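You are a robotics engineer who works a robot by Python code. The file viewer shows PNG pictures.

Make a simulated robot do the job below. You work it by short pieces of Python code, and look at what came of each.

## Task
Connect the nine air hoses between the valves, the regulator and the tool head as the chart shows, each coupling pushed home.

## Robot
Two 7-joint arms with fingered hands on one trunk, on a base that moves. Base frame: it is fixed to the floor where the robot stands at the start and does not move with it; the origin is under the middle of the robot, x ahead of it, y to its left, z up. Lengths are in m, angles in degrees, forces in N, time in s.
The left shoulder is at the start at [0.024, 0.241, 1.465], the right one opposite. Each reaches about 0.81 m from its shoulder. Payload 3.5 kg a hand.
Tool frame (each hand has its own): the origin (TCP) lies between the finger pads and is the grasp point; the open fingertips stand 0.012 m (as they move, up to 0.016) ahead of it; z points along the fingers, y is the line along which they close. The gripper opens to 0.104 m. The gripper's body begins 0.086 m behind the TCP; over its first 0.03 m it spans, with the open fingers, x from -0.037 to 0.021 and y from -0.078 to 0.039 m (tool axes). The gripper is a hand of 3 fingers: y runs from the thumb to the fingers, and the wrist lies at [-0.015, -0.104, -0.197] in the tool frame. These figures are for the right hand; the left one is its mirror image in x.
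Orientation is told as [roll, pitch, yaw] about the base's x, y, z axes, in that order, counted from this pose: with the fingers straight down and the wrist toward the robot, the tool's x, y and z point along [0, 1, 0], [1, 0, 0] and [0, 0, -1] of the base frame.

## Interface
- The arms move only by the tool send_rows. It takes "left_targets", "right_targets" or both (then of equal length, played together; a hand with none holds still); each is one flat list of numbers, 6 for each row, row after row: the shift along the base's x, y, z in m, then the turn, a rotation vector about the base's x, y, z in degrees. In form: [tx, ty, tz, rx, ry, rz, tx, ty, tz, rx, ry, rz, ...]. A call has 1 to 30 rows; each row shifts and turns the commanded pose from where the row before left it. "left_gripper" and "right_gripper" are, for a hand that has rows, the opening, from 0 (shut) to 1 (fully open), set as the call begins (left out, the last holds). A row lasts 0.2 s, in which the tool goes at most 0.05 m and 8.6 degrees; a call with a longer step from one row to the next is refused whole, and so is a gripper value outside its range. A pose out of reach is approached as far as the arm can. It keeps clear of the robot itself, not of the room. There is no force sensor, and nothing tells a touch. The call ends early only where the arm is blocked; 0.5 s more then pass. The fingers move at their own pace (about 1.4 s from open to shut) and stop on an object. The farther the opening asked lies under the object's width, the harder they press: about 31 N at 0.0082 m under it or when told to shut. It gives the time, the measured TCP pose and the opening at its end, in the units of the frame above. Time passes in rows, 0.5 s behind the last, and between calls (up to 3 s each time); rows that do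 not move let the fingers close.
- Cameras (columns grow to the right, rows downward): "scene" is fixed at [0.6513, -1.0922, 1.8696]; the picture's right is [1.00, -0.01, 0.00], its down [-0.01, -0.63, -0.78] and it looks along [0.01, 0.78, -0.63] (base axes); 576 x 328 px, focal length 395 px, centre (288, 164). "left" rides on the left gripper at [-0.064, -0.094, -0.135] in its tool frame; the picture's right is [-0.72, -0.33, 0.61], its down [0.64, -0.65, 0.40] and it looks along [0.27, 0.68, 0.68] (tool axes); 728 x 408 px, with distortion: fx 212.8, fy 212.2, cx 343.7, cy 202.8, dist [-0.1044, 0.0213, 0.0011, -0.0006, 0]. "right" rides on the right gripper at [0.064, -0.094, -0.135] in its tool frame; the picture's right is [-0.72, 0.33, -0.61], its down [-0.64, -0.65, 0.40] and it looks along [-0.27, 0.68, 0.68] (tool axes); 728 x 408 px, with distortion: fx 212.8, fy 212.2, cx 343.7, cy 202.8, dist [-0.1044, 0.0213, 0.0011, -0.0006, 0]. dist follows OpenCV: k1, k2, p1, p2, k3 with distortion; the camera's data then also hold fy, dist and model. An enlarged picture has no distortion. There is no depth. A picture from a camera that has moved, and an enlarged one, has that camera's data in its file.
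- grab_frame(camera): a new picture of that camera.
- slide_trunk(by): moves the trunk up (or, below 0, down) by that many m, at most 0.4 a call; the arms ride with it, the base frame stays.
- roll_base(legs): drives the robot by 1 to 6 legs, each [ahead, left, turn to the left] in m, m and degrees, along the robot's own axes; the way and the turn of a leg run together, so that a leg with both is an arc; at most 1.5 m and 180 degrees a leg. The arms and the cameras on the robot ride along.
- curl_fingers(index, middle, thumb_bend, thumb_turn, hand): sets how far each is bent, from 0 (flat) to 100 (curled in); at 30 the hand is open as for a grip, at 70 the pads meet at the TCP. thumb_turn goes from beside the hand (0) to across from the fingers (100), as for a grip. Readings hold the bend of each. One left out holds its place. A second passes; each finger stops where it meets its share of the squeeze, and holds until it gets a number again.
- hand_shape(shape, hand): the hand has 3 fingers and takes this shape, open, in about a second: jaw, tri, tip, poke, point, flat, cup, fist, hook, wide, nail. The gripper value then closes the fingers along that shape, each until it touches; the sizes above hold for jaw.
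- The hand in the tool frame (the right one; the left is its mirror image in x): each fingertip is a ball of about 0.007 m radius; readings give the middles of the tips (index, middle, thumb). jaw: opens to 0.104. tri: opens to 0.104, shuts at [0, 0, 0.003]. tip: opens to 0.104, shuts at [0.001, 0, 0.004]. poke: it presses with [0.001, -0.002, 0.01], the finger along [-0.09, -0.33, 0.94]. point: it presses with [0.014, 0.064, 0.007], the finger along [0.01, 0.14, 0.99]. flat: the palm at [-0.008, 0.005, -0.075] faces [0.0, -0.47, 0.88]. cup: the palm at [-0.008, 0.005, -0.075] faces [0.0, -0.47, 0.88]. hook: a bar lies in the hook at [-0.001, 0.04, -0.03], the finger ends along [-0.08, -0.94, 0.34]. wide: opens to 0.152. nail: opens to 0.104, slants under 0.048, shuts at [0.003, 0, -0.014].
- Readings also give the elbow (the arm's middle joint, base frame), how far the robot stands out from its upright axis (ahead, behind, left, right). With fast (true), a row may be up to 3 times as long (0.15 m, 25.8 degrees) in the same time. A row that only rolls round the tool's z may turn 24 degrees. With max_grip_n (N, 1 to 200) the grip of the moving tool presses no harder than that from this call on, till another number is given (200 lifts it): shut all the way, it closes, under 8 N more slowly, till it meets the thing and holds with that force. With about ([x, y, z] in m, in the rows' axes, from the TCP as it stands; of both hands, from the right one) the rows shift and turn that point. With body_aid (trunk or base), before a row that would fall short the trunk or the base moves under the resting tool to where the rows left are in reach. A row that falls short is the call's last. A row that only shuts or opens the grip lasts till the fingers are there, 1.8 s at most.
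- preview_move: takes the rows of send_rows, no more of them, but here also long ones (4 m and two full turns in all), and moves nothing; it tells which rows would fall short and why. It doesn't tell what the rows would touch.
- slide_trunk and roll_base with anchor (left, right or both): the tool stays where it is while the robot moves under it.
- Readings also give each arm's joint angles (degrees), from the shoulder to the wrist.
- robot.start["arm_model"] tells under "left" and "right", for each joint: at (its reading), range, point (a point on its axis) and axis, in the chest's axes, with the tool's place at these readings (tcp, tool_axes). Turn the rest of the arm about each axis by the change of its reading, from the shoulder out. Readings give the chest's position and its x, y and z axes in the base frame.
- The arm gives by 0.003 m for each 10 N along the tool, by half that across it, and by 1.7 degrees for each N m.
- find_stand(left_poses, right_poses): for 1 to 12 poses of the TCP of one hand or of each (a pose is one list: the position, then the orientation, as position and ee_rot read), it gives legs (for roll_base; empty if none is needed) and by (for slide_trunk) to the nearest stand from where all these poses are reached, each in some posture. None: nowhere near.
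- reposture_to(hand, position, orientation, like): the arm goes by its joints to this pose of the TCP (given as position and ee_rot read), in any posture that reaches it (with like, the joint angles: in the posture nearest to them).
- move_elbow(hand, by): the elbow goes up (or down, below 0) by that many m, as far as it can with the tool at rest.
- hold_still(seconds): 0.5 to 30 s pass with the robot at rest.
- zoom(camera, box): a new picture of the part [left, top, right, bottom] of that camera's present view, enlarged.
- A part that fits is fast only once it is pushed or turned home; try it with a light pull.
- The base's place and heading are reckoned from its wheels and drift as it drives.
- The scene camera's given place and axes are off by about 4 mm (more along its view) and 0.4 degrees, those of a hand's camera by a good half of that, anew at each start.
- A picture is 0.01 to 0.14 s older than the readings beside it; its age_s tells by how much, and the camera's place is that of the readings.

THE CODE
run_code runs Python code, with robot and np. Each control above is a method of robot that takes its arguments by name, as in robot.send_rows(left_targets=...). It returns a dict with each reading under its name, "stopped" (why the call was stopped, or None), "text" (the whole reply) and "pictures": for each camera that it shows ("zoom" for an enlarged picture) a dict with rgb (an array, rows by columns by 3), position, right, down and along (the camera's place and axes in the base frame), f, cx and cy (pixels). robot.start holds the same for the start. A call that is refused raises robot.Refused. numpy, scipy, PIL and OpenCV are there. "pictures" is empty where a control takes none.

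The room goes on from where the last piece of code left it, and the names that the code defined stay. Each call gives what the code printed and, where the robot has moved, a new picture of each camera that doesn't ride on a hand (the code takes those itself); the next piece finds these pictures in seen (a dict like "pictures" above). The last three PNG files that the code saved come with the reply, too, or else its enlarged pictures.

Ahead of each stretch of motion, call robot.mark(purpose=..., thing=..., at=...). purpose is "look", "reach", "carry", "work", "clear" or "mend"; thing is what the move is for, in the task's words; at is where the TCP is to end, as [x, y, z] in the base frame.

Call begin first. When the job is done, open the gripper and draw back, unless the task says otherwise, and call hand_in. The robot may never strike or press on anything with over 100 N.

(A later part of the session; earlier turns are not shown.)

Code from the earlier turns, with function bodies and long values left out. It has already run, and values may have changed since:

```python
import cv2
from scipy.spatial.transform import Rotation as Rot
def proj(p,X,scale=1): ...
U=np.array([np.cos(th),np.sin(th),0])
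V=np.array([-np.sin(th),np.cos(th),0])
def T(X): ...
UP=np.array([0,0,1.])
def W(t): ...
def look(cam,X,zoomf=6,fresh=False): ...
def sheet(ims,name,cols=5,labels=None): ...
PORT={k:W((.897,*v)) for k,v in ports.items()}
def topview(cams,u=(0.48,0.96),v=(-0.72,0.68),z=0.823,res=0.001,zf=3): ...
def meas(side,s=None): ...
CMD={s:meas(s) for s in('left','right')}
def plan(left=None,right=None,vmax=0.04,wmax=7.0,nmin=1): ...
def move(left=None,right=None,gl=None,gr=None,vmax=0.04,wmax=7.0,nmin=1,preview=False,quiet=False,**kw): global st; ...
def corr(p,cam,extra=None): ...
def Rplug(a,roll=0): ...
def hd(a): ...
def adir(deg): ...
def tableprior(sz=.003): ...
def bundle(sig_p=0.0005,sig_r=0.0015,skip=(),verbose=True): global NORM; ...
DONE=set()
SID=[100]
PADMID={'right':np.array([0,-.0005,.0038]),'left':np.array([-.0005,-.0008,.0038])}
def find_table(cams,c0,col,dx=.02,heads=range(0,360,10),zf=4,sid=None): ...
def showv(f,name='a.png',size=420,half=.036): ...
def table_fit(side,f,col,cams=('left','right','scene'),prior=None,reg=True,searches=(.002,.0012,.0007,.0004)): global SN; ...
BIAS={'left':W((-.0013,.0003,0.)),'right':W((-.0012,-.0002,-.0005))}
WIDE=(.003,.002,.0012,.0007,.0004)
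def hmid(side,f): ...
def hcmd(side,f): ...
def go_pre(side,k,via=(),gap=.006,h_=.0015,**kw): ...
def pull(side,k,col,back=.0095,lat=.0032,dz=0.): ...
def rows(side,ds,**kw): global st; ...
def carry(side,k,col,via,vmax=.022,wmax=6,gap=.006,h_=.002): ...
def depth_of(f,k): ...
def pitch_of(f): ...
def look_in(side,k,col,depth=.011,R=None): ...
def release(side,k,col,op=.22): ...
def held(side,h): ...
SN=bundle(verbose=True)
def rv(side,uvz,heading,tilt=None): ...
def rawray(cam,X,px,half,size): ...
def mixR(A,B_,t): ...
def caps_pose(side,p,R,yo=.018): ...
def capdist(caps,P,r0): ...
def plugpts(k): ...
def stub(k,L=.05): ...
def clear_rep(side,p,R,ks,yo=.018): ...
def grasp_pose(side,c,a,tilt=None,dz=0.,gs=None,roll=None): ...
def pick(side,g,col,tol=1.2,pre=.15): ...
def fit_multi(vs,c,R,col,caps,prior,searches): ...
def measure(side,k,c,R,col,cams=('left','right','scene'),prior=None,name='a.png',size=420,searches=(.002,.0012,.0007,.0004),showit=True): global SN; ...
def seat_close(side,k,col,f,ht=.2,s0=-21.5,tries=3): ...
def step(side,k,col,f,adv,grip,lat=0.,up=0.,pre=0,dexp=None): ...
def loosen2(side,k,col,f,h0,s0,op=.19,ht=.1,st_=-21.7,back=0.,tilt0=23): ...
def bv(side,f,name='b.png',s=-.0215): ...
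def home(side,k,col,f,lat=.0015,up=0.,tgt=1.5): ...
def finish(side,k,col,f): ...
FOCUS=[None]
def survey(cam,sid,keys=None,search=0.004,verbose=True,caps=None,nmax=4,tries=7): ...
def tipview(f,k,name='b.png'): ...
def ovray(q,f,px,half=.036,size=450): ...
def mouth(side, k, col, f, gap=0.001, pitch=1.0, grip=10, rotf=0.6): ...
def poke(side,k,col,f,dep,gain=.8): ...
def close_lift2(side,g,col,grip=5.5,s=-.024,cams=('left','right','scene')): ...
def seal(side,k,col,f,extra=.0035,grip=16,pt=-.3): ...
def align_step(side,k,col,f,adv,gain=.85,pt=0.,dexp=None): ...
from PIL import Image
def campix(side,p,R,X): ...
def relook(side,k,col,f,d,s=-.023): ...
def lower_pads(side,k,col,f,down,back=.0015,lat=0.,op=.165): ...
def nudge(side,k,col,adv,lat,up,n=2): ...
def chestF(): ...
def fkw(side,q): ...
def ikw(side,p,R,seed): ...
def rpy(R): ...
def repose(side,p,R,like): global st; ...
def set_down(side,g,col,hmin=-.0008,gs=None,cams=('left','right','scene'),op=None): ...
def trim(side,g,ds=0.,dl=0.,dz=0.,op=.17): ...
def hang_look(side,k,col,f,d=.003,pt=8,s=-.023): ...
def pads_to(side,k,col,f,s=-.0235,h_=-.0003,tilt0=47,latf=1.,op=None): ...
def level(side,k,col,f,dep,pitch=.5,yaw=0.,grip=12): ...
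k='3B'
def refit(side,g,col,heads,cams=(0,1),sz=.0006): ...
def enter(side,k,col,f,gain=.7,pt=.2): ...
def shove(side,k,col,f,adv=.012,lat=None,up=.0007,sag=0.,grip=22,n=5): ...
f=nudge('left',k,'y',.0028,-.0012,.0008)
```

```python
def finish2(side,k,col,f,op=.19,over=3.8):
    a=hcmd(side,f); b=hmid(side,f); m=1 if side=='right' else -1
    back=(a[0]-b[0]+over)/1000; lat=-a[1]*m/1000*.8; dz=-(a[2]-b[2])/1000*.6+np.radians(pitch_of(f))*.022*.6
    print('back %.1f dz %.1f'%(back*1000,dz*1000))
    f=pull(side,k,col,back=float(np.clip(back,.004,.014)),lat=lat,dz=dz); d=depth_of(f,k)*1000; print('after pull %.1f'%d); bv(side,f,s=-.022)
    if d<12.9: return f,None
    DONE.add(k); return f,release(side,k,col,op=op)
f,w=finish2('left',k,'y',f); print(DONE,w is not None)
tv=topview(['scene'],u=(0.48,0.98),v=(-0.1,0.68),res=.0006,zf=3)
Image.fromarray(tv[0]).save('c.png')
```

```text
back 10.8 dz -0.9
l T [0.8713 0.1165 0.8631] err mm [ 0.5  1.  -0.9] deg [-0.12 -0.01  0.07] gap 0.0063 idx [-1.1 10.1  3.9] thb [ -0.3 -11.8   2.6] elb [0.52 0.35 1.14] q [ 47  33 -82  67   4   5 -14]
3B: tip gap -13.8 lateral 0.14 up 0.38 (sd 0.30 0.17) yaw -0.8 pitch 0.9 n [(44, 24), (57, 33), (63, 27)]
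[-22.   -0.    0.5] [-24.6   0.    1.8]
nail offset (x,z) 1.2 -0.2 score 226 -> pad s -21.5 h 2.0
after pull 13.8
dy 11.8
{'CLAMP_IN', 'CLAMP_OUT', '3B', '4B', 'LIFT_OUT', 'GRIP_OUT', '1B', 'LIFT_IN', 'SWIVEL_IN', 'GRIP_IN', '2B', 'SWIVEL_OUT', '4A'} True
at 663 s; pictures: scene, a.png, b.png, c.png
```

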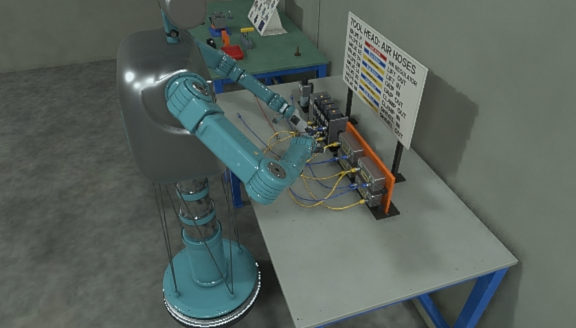

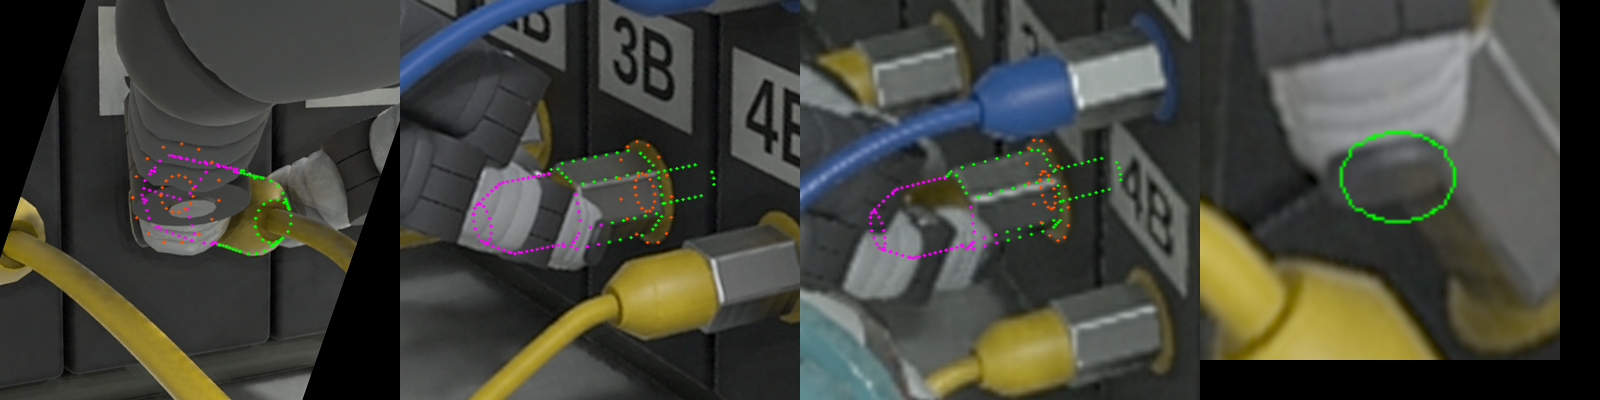

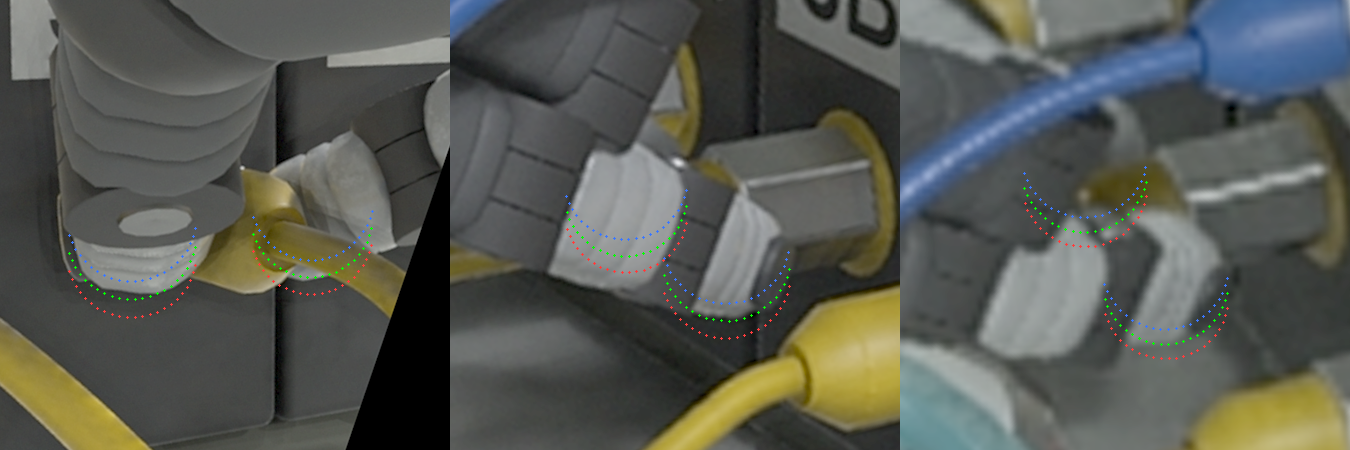

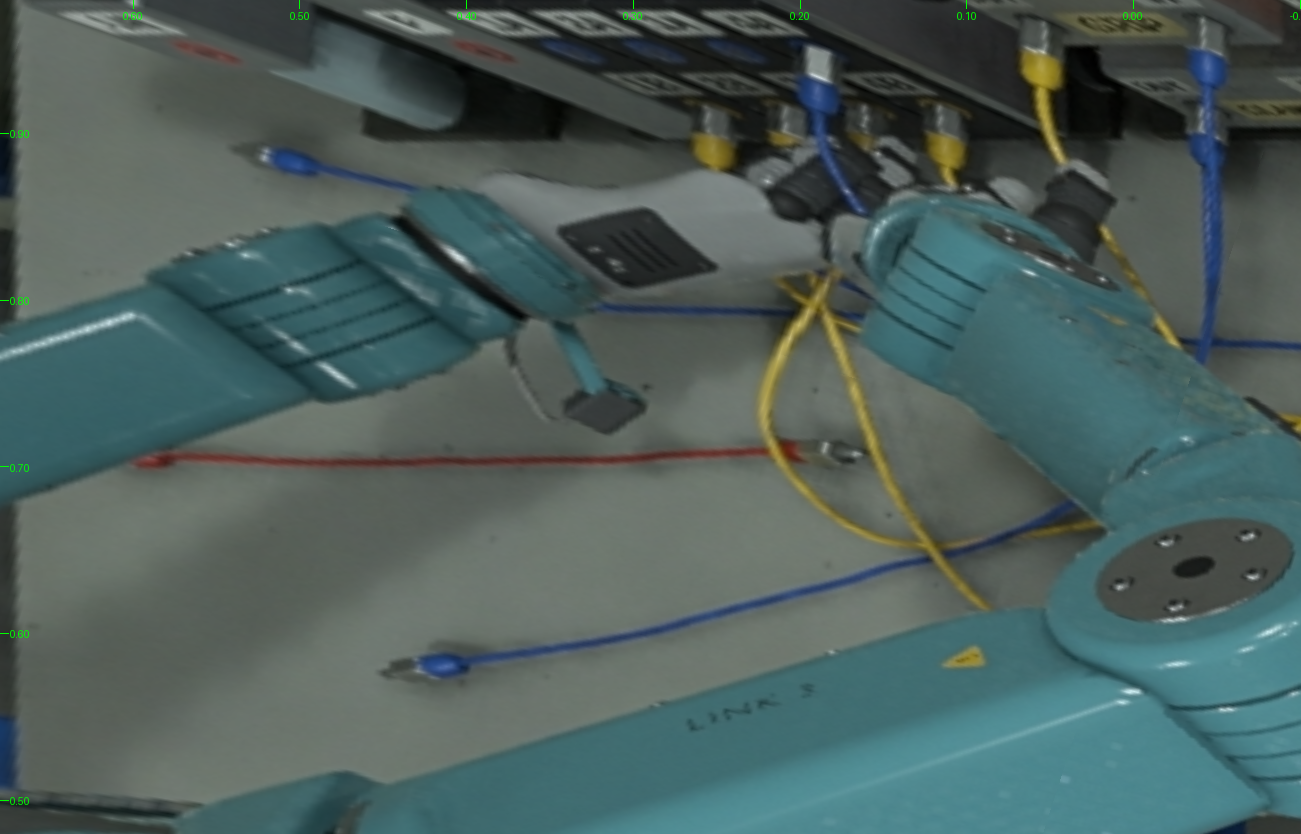

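```python
print(T(PORT['AIR']),T(PORT['P']))
def rawg(cam,X,size,half,zf=4):
    p=look(cam,X,zf)
    if p is None: return np.zeros((size,size,3),np.uint8)
    q=corr(p,cam,SN.get(('m%d'%SID[0],cam)))
    d=X-q['position']; d/=np.linalg.norm(d); r=np.cross(d,UP); r/=np.linalg.norm(r); up=np.cross(r,d)
    s=np.linspace(-half,half,size); G=X+s[None,:,None]*r-s[:,None,None]*up
    uv=proj(q,G.reshape(-1,3)).reshape(size,size,2).astype(np.float32); return cv2.remap(q['rgb'],uv[...,0],uv[...,1],cv2.INTER_CUBIC)
XR=W((.90,.43,.89))
sheet([rawg(c_,XR,750,.12,z_) for c_,z_ in(('scene',5),('right',4))],'a.png',2)
g=find_table(['scene'],W((.884,.50,.8265)),'b',dx=.02,heads=range(55,110,10),zf=6); showv(g,'b.png',size=400)
```

```text
[0.8978 0.4107 0.913 ] [0.897  0.256  0.9136]
coarse 9.8 c [0.891  0.5288 0.8265] head 77.4 pitch 0.1 roll 0.8 n [(105, 61)] sd [0.15 0.87 0.4 ]
at 663 s; pictures: a.png, b.png
```

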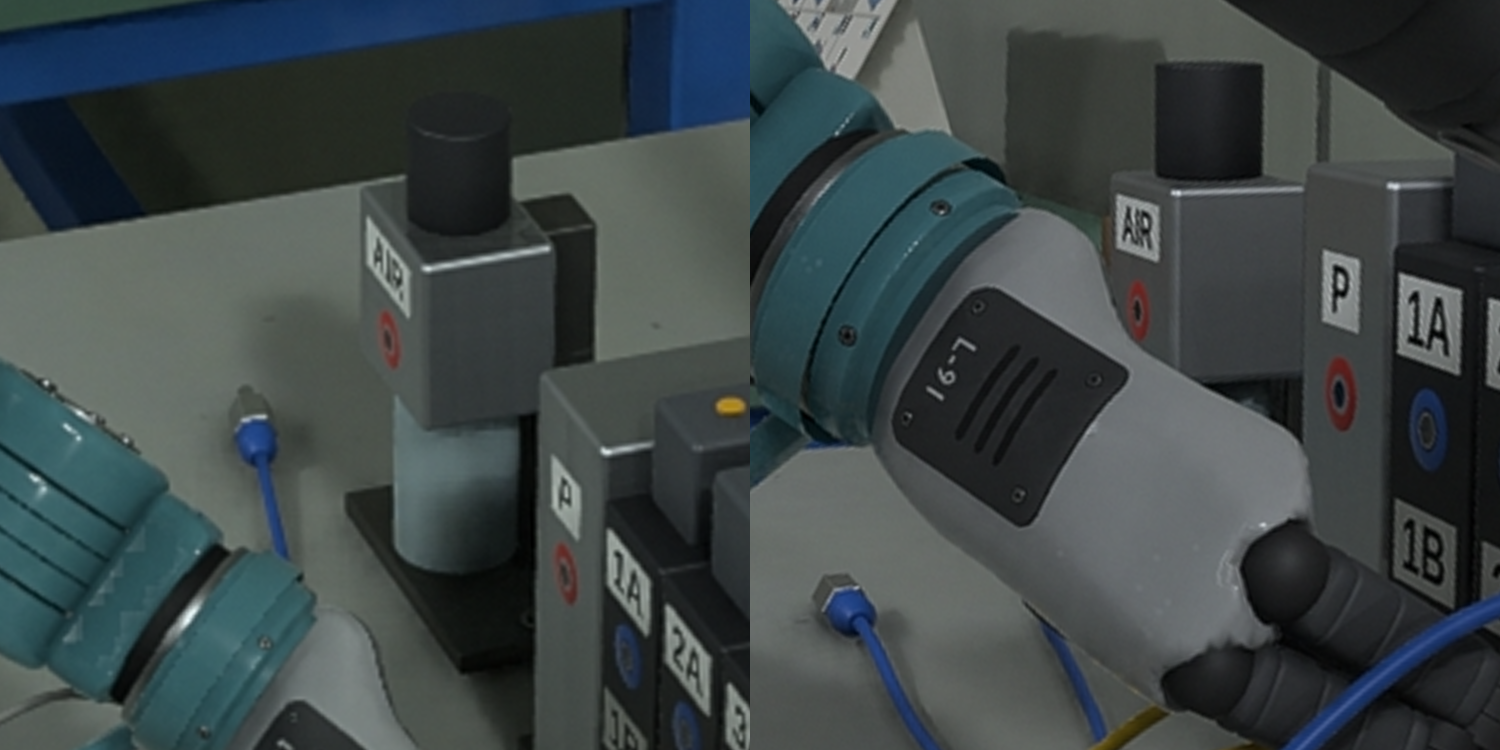

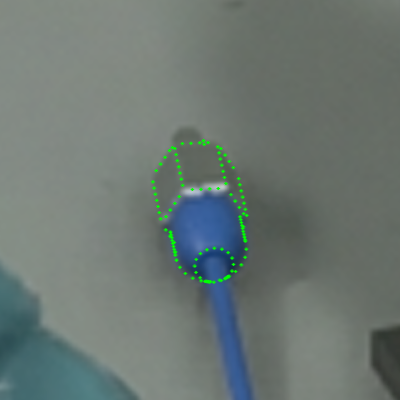

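```python
def boxpts(u,v,z,st_=.004):
    return np.array([W((a,b,c)) for a in np.arange(u[0],u[1]+1e-6,st_) for b in np.arange(v[0],v[1]+1e-6,st_) for c in np.arange(z[0],z[1]+1e-6,st_) if min(a-u[0],u[1]-a,b-v[0],v[1]-b,c-z[0],z[1]-c)<st_*.99])
REG=np.vstack([boxpts((.897,.941),(.379,.443),(.893,.957)),
   np.array([W((.919+.021*np.cos(t),.411+.021*np.sin(t),z)) for t in np.arange(0,6.28,.2) for z in np.arange(.826,.893,.004)]),
   np.array([W((.919+.017*np.cos(t),.411+.017*np.sin(t),z)) for t in np.arange(0,6.28,.2) for z in np.arange(.957,.995,.004)]),
   boxpts((.893,.96),(.34,.47),(.822,.826))])
def fullcaps(side,p,R,yo=.018):
    m=1 if side=='right' else -1; c=caps_pose(side,p,R,yo)
    ex=[((-.025*m,.027,-.092),(.009*m,.027,-.092),.012),((-.025*m,.027,-.11),(.009*m,.027,-.11),.012),((-.008*m,.012,-.10),(-.015*m,-.075,-.16),.031),((-.015*m,-.075,-.16),(-.015*m,-.104,-.197),.042)]
    return c+[(p+R@np.array(a),p+R@np.array(b),r) for a,b,r in ex]
for tl in (40,45,50,54):
    for yo in (0,-6,-10,-14):
        TILT=tl; YAWOFF=yo; pg,Rg=grasp_pose('left',g['c'],g['R'][:,0])
        print(tl,yo,[tuple(float(x) for x in capdist(fullcaps('left',pg+UP*dz,Rg),REG,0)) for dz in (0,.02,.05)])
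TILT=50;YAWOFF=0
```

```text
40 0 [(-17.5, 12.0), (-17.5, 12.0), (-15.8, 12.0)]
40 -6 [(-11.2, 12.0), (-11.2, 12.0), (-9.9, 12.0)]
40 -10 [(-6.9, 12.0), (-6.9, 12.0), (-5.9, 12.0)]
40 -14 [(-2.7, 12.0), (-2.7, 12.0), (-1.8, 12.0)]
45 0 [(-16.0, 12.0), (-16.0, 12.0), (-16.0, 12.0)]
45 -6 [(-9.0, 12.0), (-9.0, 12.0), (-9.0, 12.0)]
45 -10 [(-4.4, 12.0), (-4.4, 12.0), (-4.8, 5.0)]
45 -14 [(-0.3, 10.0), (-0.5, 5.0), (-2.0, 5.0)]
50 0 [(-14.8, 12.0), (-14.8, 12.0), (-14.8, 12.0)]
50 -6 [(-7.3, 10.0), (-7.3, 10.0), (-8.8, 5.0)]
50 -10 [(-3.0, 10.0), (-3.0, 10.0), (-5.7, 5.0)]
50 -14 [(0.9, 8.0), (0.6, 8.0), (-2.6, 5.0)]
54 0 [(-13.8, 12.0), (-13.8, 12.0), (-13.7, 12.0)]
54 -6 [(-5.6, 10.0), (-6.3, 8.0), (-9.5, 5.0)]
54 -10 [(-1.7, 8.0), (-3.3, 8.0), (-6.0, 5.0)]
54 -14 [(1.7, 8.0), (-0.7, 8.0), (-3.1, 5.0)]
at 663 s; pictures: none, as the robot has not moved
```

```python
k='3A'; FOCUS[0]=k
TILT=52; YAWOFF=-3
Lg=Rplug(g['R'][:,0])[:,1]
gs_=dict(c=g['c']+Lg*.026,R=g['R'])
pg,Rg=grasp_pose('left',gs_['c'],gs_['R'][:,0])
print(T(pg),[tuple(float(x) for x in capdist(fullcaps('left',pg+UP*dz,Rg,.045),REG,0)) for dz in (0,.02,.05,.1)],[tuple(float(x) for x in capdist(fullcaps('left',pg+UP*dz,Rg,.018),REG,0)) for dz in (0,.02,.05,.1)])
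pgc=pg-BIAS['left']
pc,Rc=CMD['left']
via0=[(pc+UP*.018-NORM*.012+V*.002,Rc),rv('left',(.815,.135,.925),3,54)]
via=[rv('left',(.78,.27,.97),25,52),rv('left',(.80,.45,.93),62,52)]
wp=via0+via+[(pgc+UP*.045-U*.01,Rg),(pgc+UP*.025,Rg)]
def sweep_clear(side,wp,P,yo=.045,**kw):
    pc,Rc=CMD[side]; out=plan(**{side:wp},vmax=.01,wmax=3)[side][0]; p=pc.copy(); R=Rc.copy(); best=(99,0,0)
    for i,r_ in enumerate(out):
        p=p+r_[:3]; R=Rot.from_rotvec(np.radians(r_[3:])).as_matrix()@R; d,j=capdist(fullcaps(side,p+BIAS[side],R,yo),P,0)
        if d<best[0]: best=(float(d),j,T(p).round(3))
    return best
print(sweep_clear('left',wp,REG))
r=move(left=wp,vmax=.035,preview=True)
```

```text
[0.8604 0.5082 0.8317] [(9.2, 4.0), (9.5, 5.0), (4.0, 5.0), (4.0, 5.0)] [(13.8, 4.0), (15.1, 12.0), (13.3, 5.0), (13.4, 5.0)]
(6.8, 5, array([0.86 , 0.508, 0.863]))
16 rows; every row is in reach
left fingertips at the last pose, as now bent (base frame): [[0.688, 0.744, 0.854], [0.667, 0.708, 0.893], [0.654, 0.742, 0.855]]
at 663 s; pictures: scene
```

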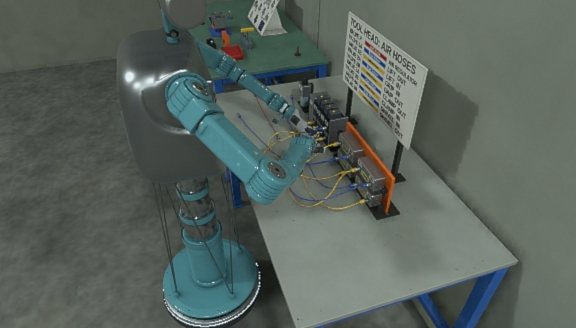

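```python
robot.mark(purpose='clear',thing='yellow hose coupling at 3B',at=[float(x) for x in via0[-1][0]])
move(left=via0,vmax=.025)
robot.mark(purpose='reach',thing='blue hose coupling for 3A',at=[float(x) for x in pgc])
move(left=via+[(pgc+UP*.045-U*.014,Rg),(pgc+UP*.024-U*.006,Rg)],vmax=.035,gl=.68,max_grip_n=200)
g0=g
g=table_fit('left',g0,'b',prior=tableprior(.001),searches=WIDE); print(hcmd('left',g),hmid('left',g)); showv(g,'a.png',size=450)
sheet([rawg(c_,W((.88,.45,.89)),750,.11,z_) for c_,z_ in(('scene',5),('right',4))],'b.png',2)
```

```text
l T [0.812  0.137  0.9276] err mm [-3.   2.   2.6] deg [ 0.02 -0.3  -0.09] gap 0.02 idx [ 0.  17.1  4.1] thb [  0.2 -16.7   1.8] elb [0.48 0.42 1.16] q [ 42  49 -76  97   4 -12 -12]
l T [0.8565 0.5089 0.8556] err mm [ 0.1  1.5 -0.1] deg [ 0.1  -0.03  0.21] gap 0.0743 idx [ 0.4 41.7  4.1] thb [  0.  -42.7   3. ] elb [0.47 0.38 1.12] q [ 31  38 -40  52 -23 -28  25]
c [0.89   0.5295 0.8264] head 79.9 pitch -0.4 roll 1.3 n [(109, 50), (104, 42), (86, 41)] sd [0.13 0.1  0.13] [array([-26.8, -12.5,  27.5]), array([-20.1,  71.6,  26.4])]
[-24.7  31.8  26.4] [-23.6  29.9  26.3]
at 668 s; pictures: scene, a.png, b.png
```

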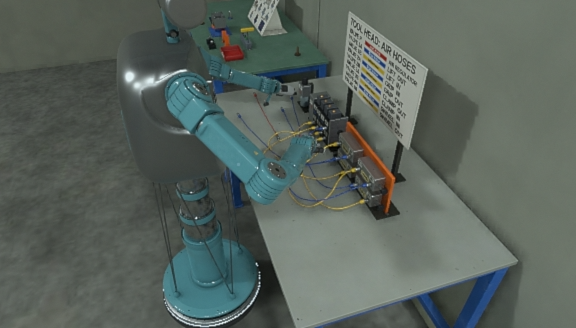

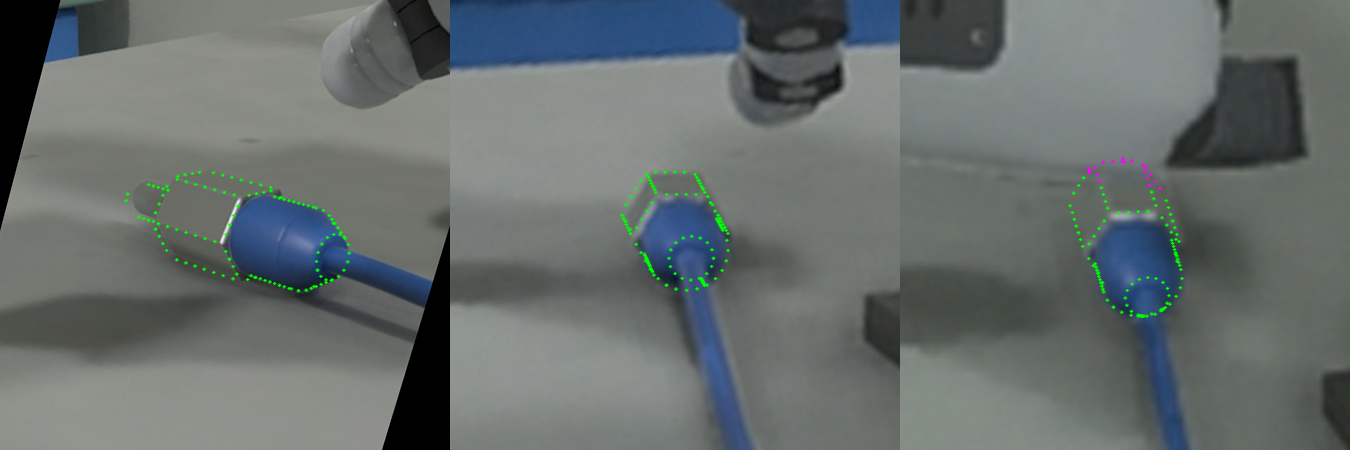

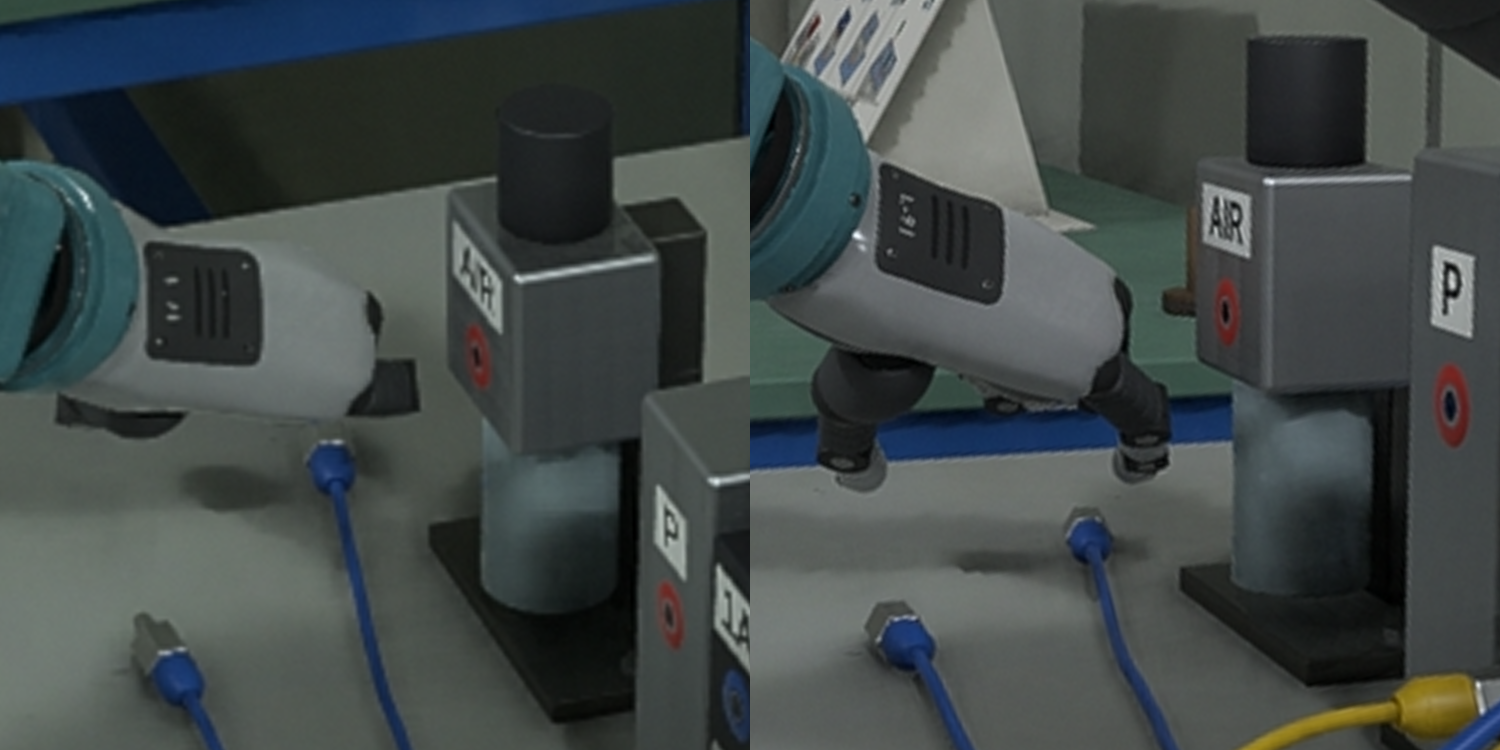

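```python
pc,Rc=CMD['left']; Rp=Rplug(adir(78.5))
d=Rp@np.array([.0005,-.0062,0])
move(left=[(pc+d-UP*.010,Rc),(pc+d-UP*.0243,Rc)],vmax=.008)
rows('left',[np.zeros(3)]*3,left_gripper=.19,max_grip_n=200)
g1=find_table(['left','right'],g['c']-g['R'][:,0]*.023+Rp[:,1]*.022,'b',dx=.012,heads=range(55,110,10),zf=6)
g1=table_fit('left',g1,'b',cams=('left','right'),prior=tableprior(.0006)); print(hcmd('left',g1),hmid('left',g1)); showv(g1,'a.png',size=450); bv('left',g1,s=-.024)
```

```text
l T [0.8606 0.5087 0.8297] err mm [-1.9  2.  -1.7] deg [ 0.1  -0.03  0.11] gap 0.0704 idx [ 0.4 41.7  4.1] thb [ -0.3 -42.6   2.3] elb [0.49 0.35 1.11] q [ 34  32 -38  40 -34 -22  32]
l T [0.8614 0.5083 0.8319] err mm [-1.1  1.6  0.5] deg [ 0.1  -0.03  0.11] gap 0.0167 idx [-0.9 10.1  2.7] thb [ -0.2 -15.5   1.2] elb [0.49 0.35 1.11] q [ 34  32 -37  40 -34 -22  32]
coarse 22.8 c [0.8643 0.5327 0.827 ] head 83.4 pitch 0.6 roll -0.6 n [(56, 27), (64, 25)] sd [0.29 0.2  0.2 ]
c [0.864 0.531 0.827] head 80.5 pitch -0.3 roll 0.7 n [(57, 32), (64, 31)] sd [0.19 0.16 0.14] [array([-22.3, -11.4,   2.6]), array([-20.4,  14.1,   3.7])]
[-21.1   0.    1.6] [-20.1  -0.7   2.1]
dy 14.4
at 672 s; pictures: scene, a.png, b.png
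```

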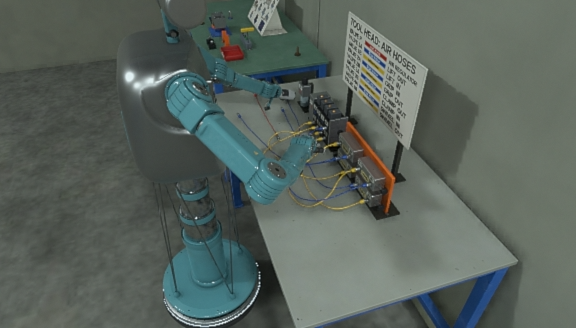

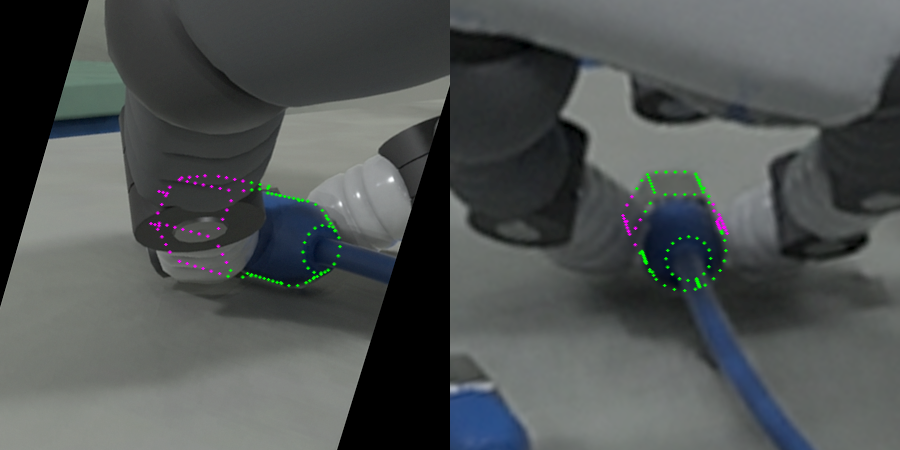

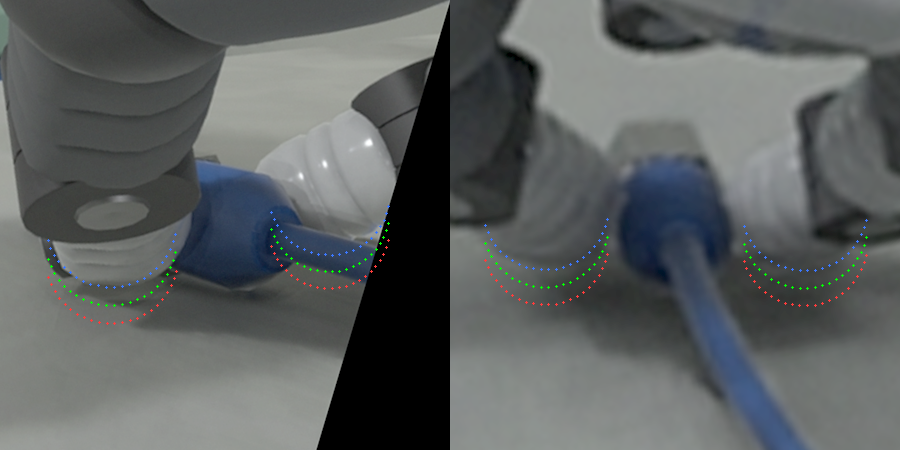

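```python
Rp=Rplug(adir(80.5))
rows('left',[np.zeros(3),-Rp[:,0]*.0032+Rp[:,1]*.0008],left_gripper=.215)
rows('left',[-UP*.0009])
g2=table_fit('left',g1,'b',cams=('left','right'),prior=tableprior(.0006)); print(hcmd('left',g2),hmid('left',g2)); showv(g2,'a.png',size=450); bv('left',g2,s=-.024)
```

```text
l T [0.8612 0.5051 0.8304] err mm [-0.   1.5 -1. ] deg [ 0.1  -0.03  0.11] gap 0.0224 idx [ 0.2 15.6  3. ] thb [ -0.1 -18.    2.1] elb [0.48 0.36 1.11] q [ 33  32 -38  41 -34 -23  32]
l T [0.8611 0.5053 0.8303] err mm [-0.1  1.6 -0.2] deg [ 0.1  -0.03  0.11] gap 0.0238 idx [ 0.3 17.9  4.4] thb [  0.  -19.4   3. ] elb [0.48 0.36 1.11] q [ 33  32 -38  41 -34 -23  32]
c [0.8634 0.5329 0.8272] head 82.1 pitch -0.7 roll 1.4 n [(54, 29), (98, 43)] sd [0.15 0.13 0.19] [array([-26.4, -19.8,   0.7]), array([-22.8,  17.4,   0.7])]
[-26.    0.6   0.3] [-24.9  -1.1   0.1]
dy 19.1
at 673 s; pictures: scene, a.png, b.png
```

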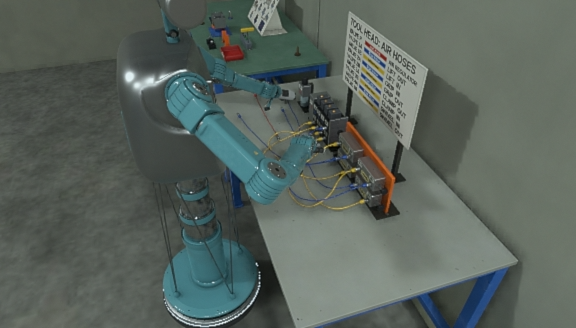

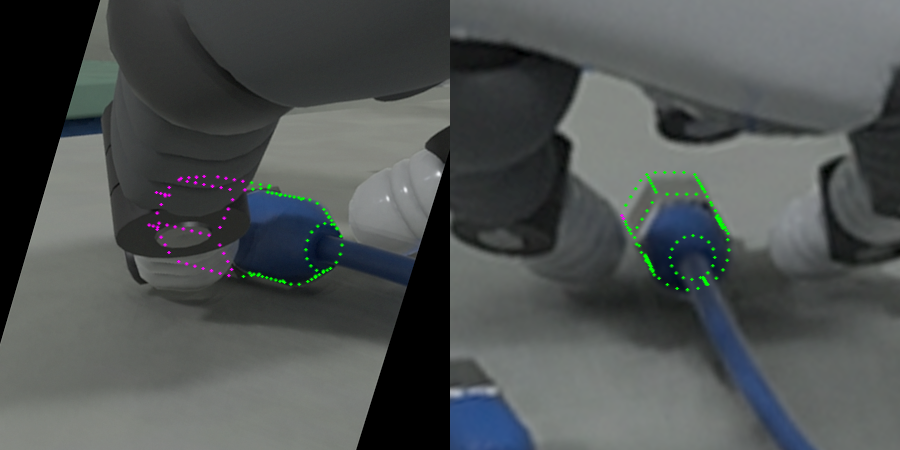

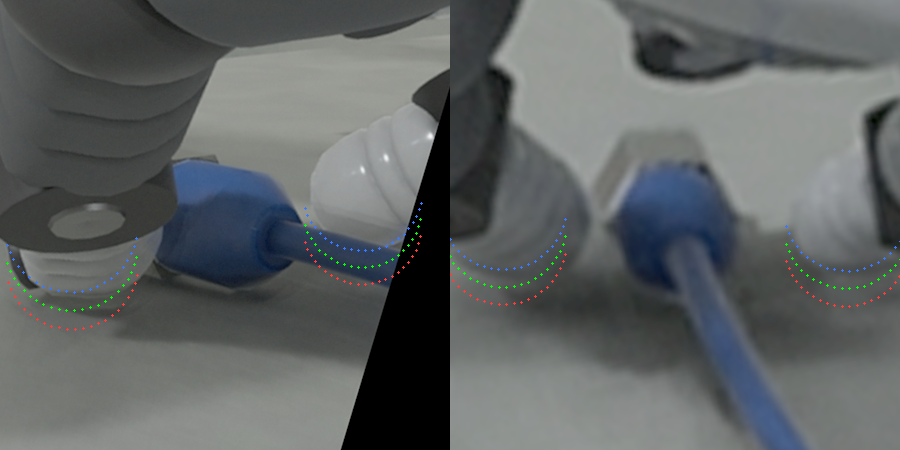

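```python
def trim2(side,g,ds=0.,dl=0.,dz=0.,dyaw=0.):
    pc,Rc=CMD[side]; Rp=Rplug(adir(hd(g['R'][:,0]))); Rn=Rot.from_rotvec(UP*np.radians(dyaw)).as_matrix()@Rc
    X=pc+Rc@PADMID[side]+Rp[:,0]*ds+Rp[:,1]*dl+UP*dz
    move(**{side:[(X-Rn@PADMID[side],Rn)]},vmax=.004,wmax=3)
trim2('left',g2,ds=.0008,dl=.0008,dz=-.001,dyaw=5.5)
print(capdist(fullcaps('left',*meas('left'),.018),REG,0))
g3=table_fit('left',g2,'b',cams=('left','right'),prior=tableprior(.0006)); print(hcmd('left',g3),hmid('left',g3)); showv(g3,'a.png',size=450); bv('left',g3,s=-.024)
```

```text
l T [0.8588 0.5064 0.8303] err mm [-2.   1.8  0.8] deg [0.21 0.06 0.11] gap 0.0238 idx [ 0.3 17.9  4.4] thb [  1.2 -19.3   3.2] elb [0.5  0.34 1.11] q [ 35  29 -36  37 -35 -27  33]
(np.float64(9.3), 12)
c [0.8646 0.5341 0.8258] head 79.9 pitch -0.3 roll 0.6 n [(69, 34), (101, 46)] sd [0.1  0.15 0.13] [array([-24.6, -17.2,   2.2]), array([-25.1,  20. ,   3. ])]
[-26.6   1.4   0.8] [-25.6   1.5   1.6]
dy 19.0
at 674 s; pictures: scene, a.png, b.png
```

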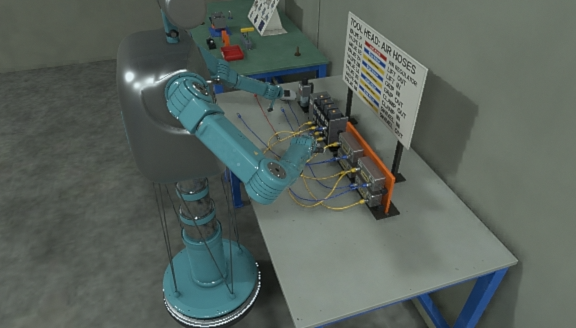

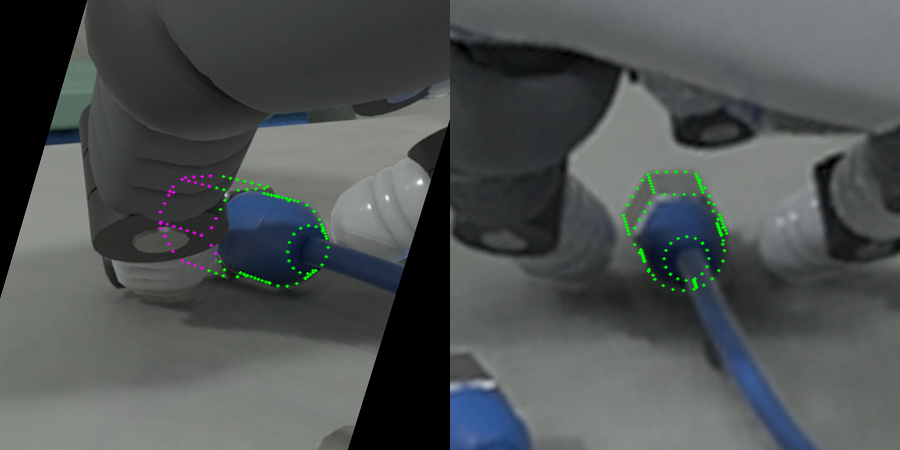

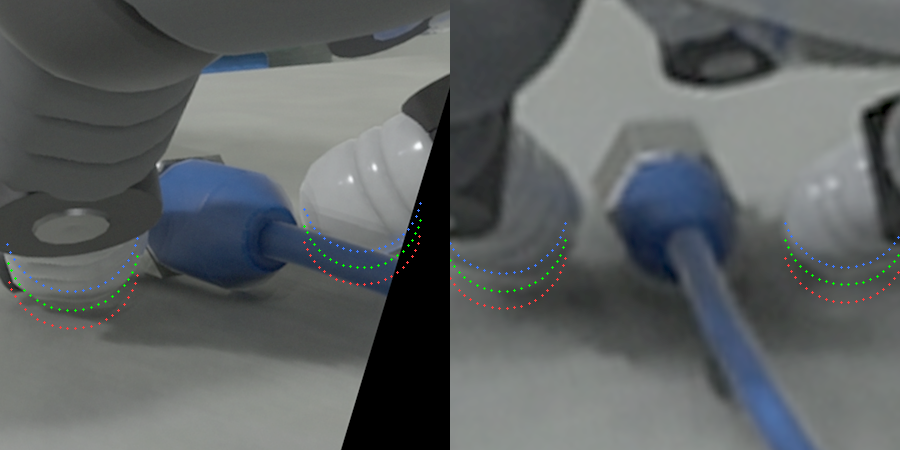

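```python
h=close_lift2('left',g3,'b',cams=('left','right'))
```

```text
l T [0.8591 0.5058 0.8306] err mm [-1.7  1.2  1.1] deg [0.21 0.06 0.01] gap 0.0084 idx [-1.2 10.5  3.4] thb [  1.6 -13.4   3. ] elb [0.5  0.34 1.11] q [ 35  29 -36  37 -35 -27  33]
l T [0.8577 0.5047 0.8435] err mm [-3.1  0.2 -0. ] deg [0.21 0.06 0.11] gap 0.0059 idx [-1.1 11.4  4.6] thb [ -0.5 -13.    2.6] elb [0.48 0.35 1.11] q [ 33  32 -36  45 -29 -31  28]
c [0.8635 0.5353 0.8386] head 81.8 pitch -1.7 roll 0.3 n [(35, 20), (57, 34)] sd [0.16 0.18 0.18] [array([-28.5, -10.1,   0.5]), array([-29. ,  14.3,   1.8])]
tips apart 24.5
c [0.8636 0.5353 0.8386] head 81.7 pitch -1.8 roll 0.5 n [(36, 16), (61, 38)] sd [0.14 0.18 0.18] [-27.7   1.1   1.4] [-28.5   2.1   1.3] True
dy 12.2
at 677 s; pictures: scene, a.png, b.png
```

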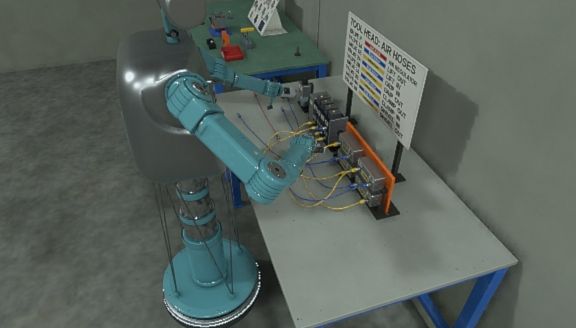

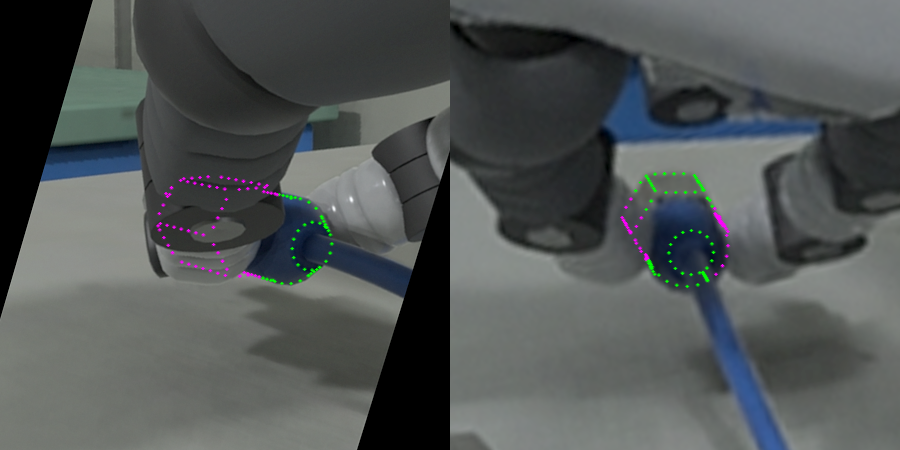

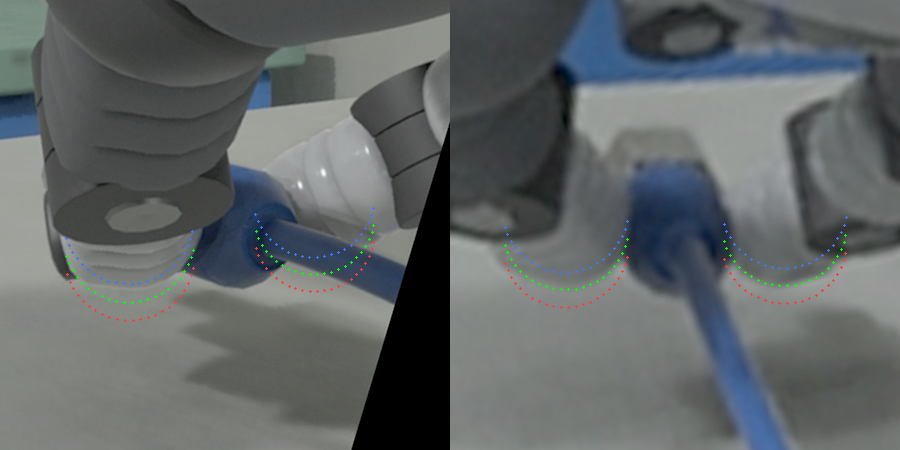

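```python
YAWOFF=0
def carry2(side,k,col,via,h_=.001,gap=.0075,ks=(),P=None,v0=.014):
    wp=go_pre(side,k,via=via,gap=gap,h_=h_)
    if ks:
        for w_ in wp[-3:]: print(clear_rep(side,w_[0]+BIAS[side],w_[1],list(ks),.012).replace('np.float64',''))
    if P is not None:
        b=sweep_clear(side,wp,P,.012); print('sweep',b)
        if b[0]<4: return None
    for vm in np.arange(v0,.03,.001):
        wm=4.2+max(0,vm-.018)*200
        if len(plan(**{side:wp},vmax=vm,wmax=wm)[side][0])<=30: break
    r=move(**{side:wp},vmax=vm,wmax=wm,preview=True); print(vm,wm)
    if 'fall short' in r['text']: return None
    f=carry(side,k,col,via,vmax=vm,wmax=wm,h_=h_,gap=gap); print(held(side,None)); bv(side,f,s=-.024); return f
via=[rv('left',(.835,.492,.885),77),rv('left',(.775,.39,.945),52),rv('left',(.745,.235,.965),14),rv('left',(.79,.127,.94),0)]
f=carry2('left',k,'b',via,gap=.009,ks=('4A','3B','2B'),P=REG,v0=.017)
```

```text
4A plug ((77.4), 3) hose ((49.4), 3) 3B plug ((95.1), 3) hose ((79.0), 3) 2B plug ((97.2), 0) hose ((81.4), 0) face 98
4A plug ((29.7), 3) hose ((16.9), 4) 3B plug ((51.4), 0) hose ((50.1), 0) 2B plug ((58.6), 0) hose ((58.1), 0) face 51
4A plug ((22.4), 3) hose ((14.6), 4) 3B plug ((44.8), 0) hose ((47.1), 0) 2B plug ((52.7), 0) hose ((55.4), 0) face 39
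sweep (13.3, 12, array([0.858, 0.504, 0.849]))
30 rows; every row is in reach
left fingertips at the last pose, as now bent (base frame): [[0.781, 0.352, 0.914], [0.737, 0.354, 0.957], [0.773, 0.375, 0.916]]
0.018000000000000002 4.200000000000001
l T [0.8476 0.116  0.918 ] err mm [-1.1  1.1  0.4] deg [-0.1  -0.1   0.03] gap 0.0059 idx [-1.1 11.4  4.6] thb [ -0.4 -12.3   3.8] elb [0.52 0.39 1.18] q [ 54  42 -87  86  18  -7 -19]
3A: tip gap 7.2 lateral 0.47 up -0.49 (sd 0.29 0.11) yaw 0.2 pitch 0.7 n [(40, 14), (57, 45), (66, 33)]
[-24.1   0.6   2.9] [-25.8  -0.3   1.9]
nail offset (x,z) 0.6 0.6 score 335 -> pad s -24.1 h 2.5
tips apart 23.7
True
dy 11.8
at 683 s; pictures: scene, a.png, b.png
```

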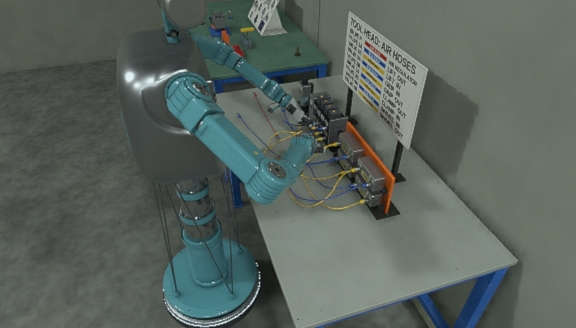

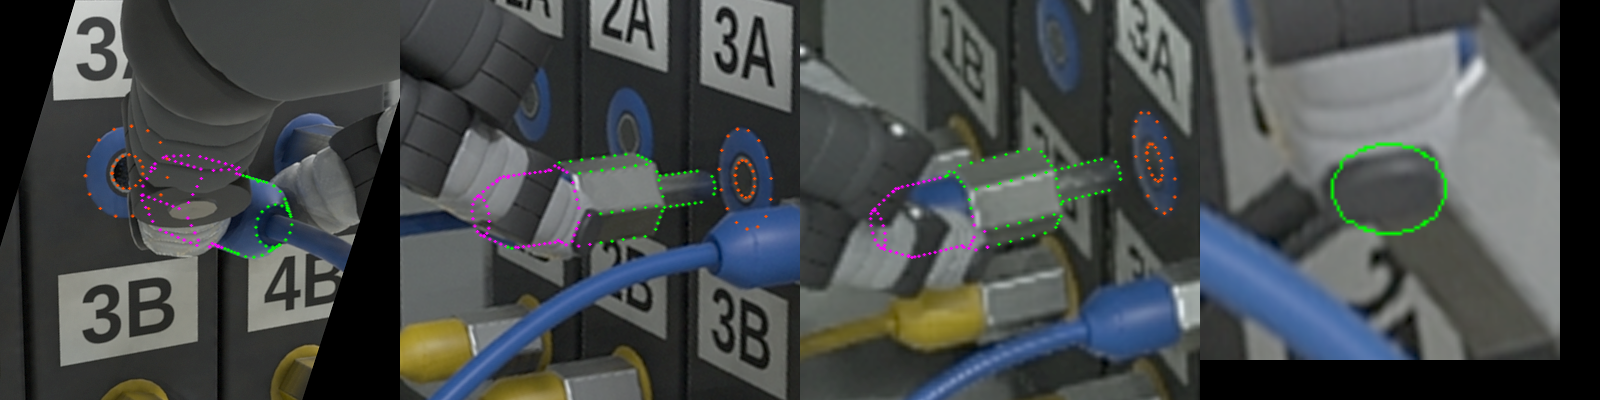

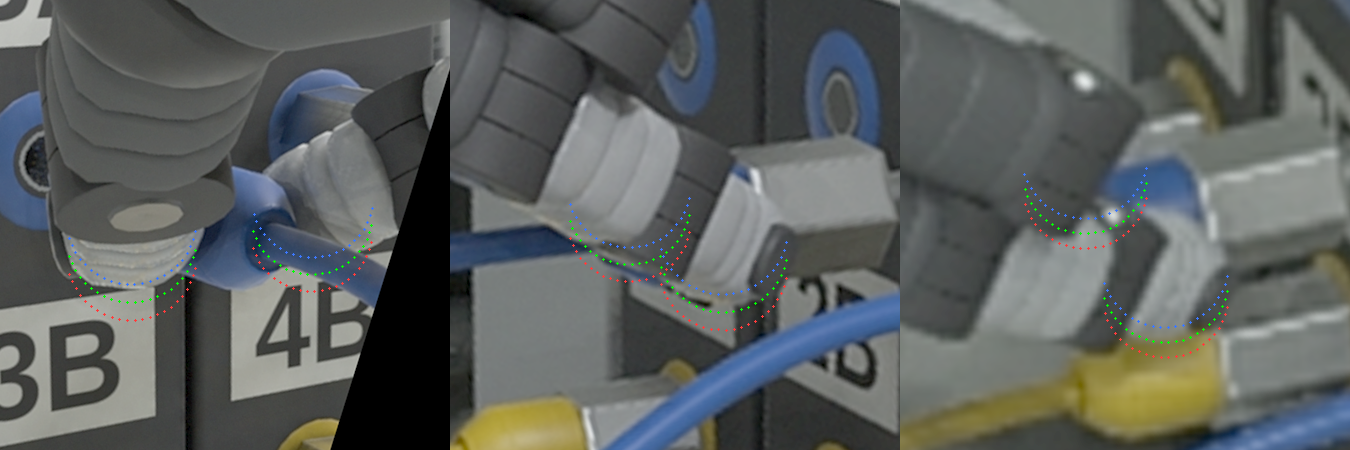

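```python
f=mouth('left',k,'b',f,gap=.0008,pitch=0.2,grip=9); print(held('left',None))
```

```text
l T [0.8547 0.1172 0.9178] err mm [-0.5  2.7 -0.7] deg [ 0.1  -0.22  0.17] gap 0.0079 idx [-0.7 10.9  3.6] thb [ -0.5 -12.8   2.9] elb [0.53 0.39 1.18] q [ 56  42 -90  85  20  -6 -19]
3A: tip gap 0.2 lateral 3.65 up 0.01 (sd 0.40 0.14) yaw 5.1 pitch -0.7 n [(40, 17), (60, 40), (69, 14)]
[-24.3   1.6   1. ] [-26.6  -0.4   1.3]
nail offset (x,z) 2.4 0.8 score 336 -> pad s -24.4 h 2.0
dy 11.8
tips apart 23.7
True
at 684 s; pictures: scene, a.png, b.png
```

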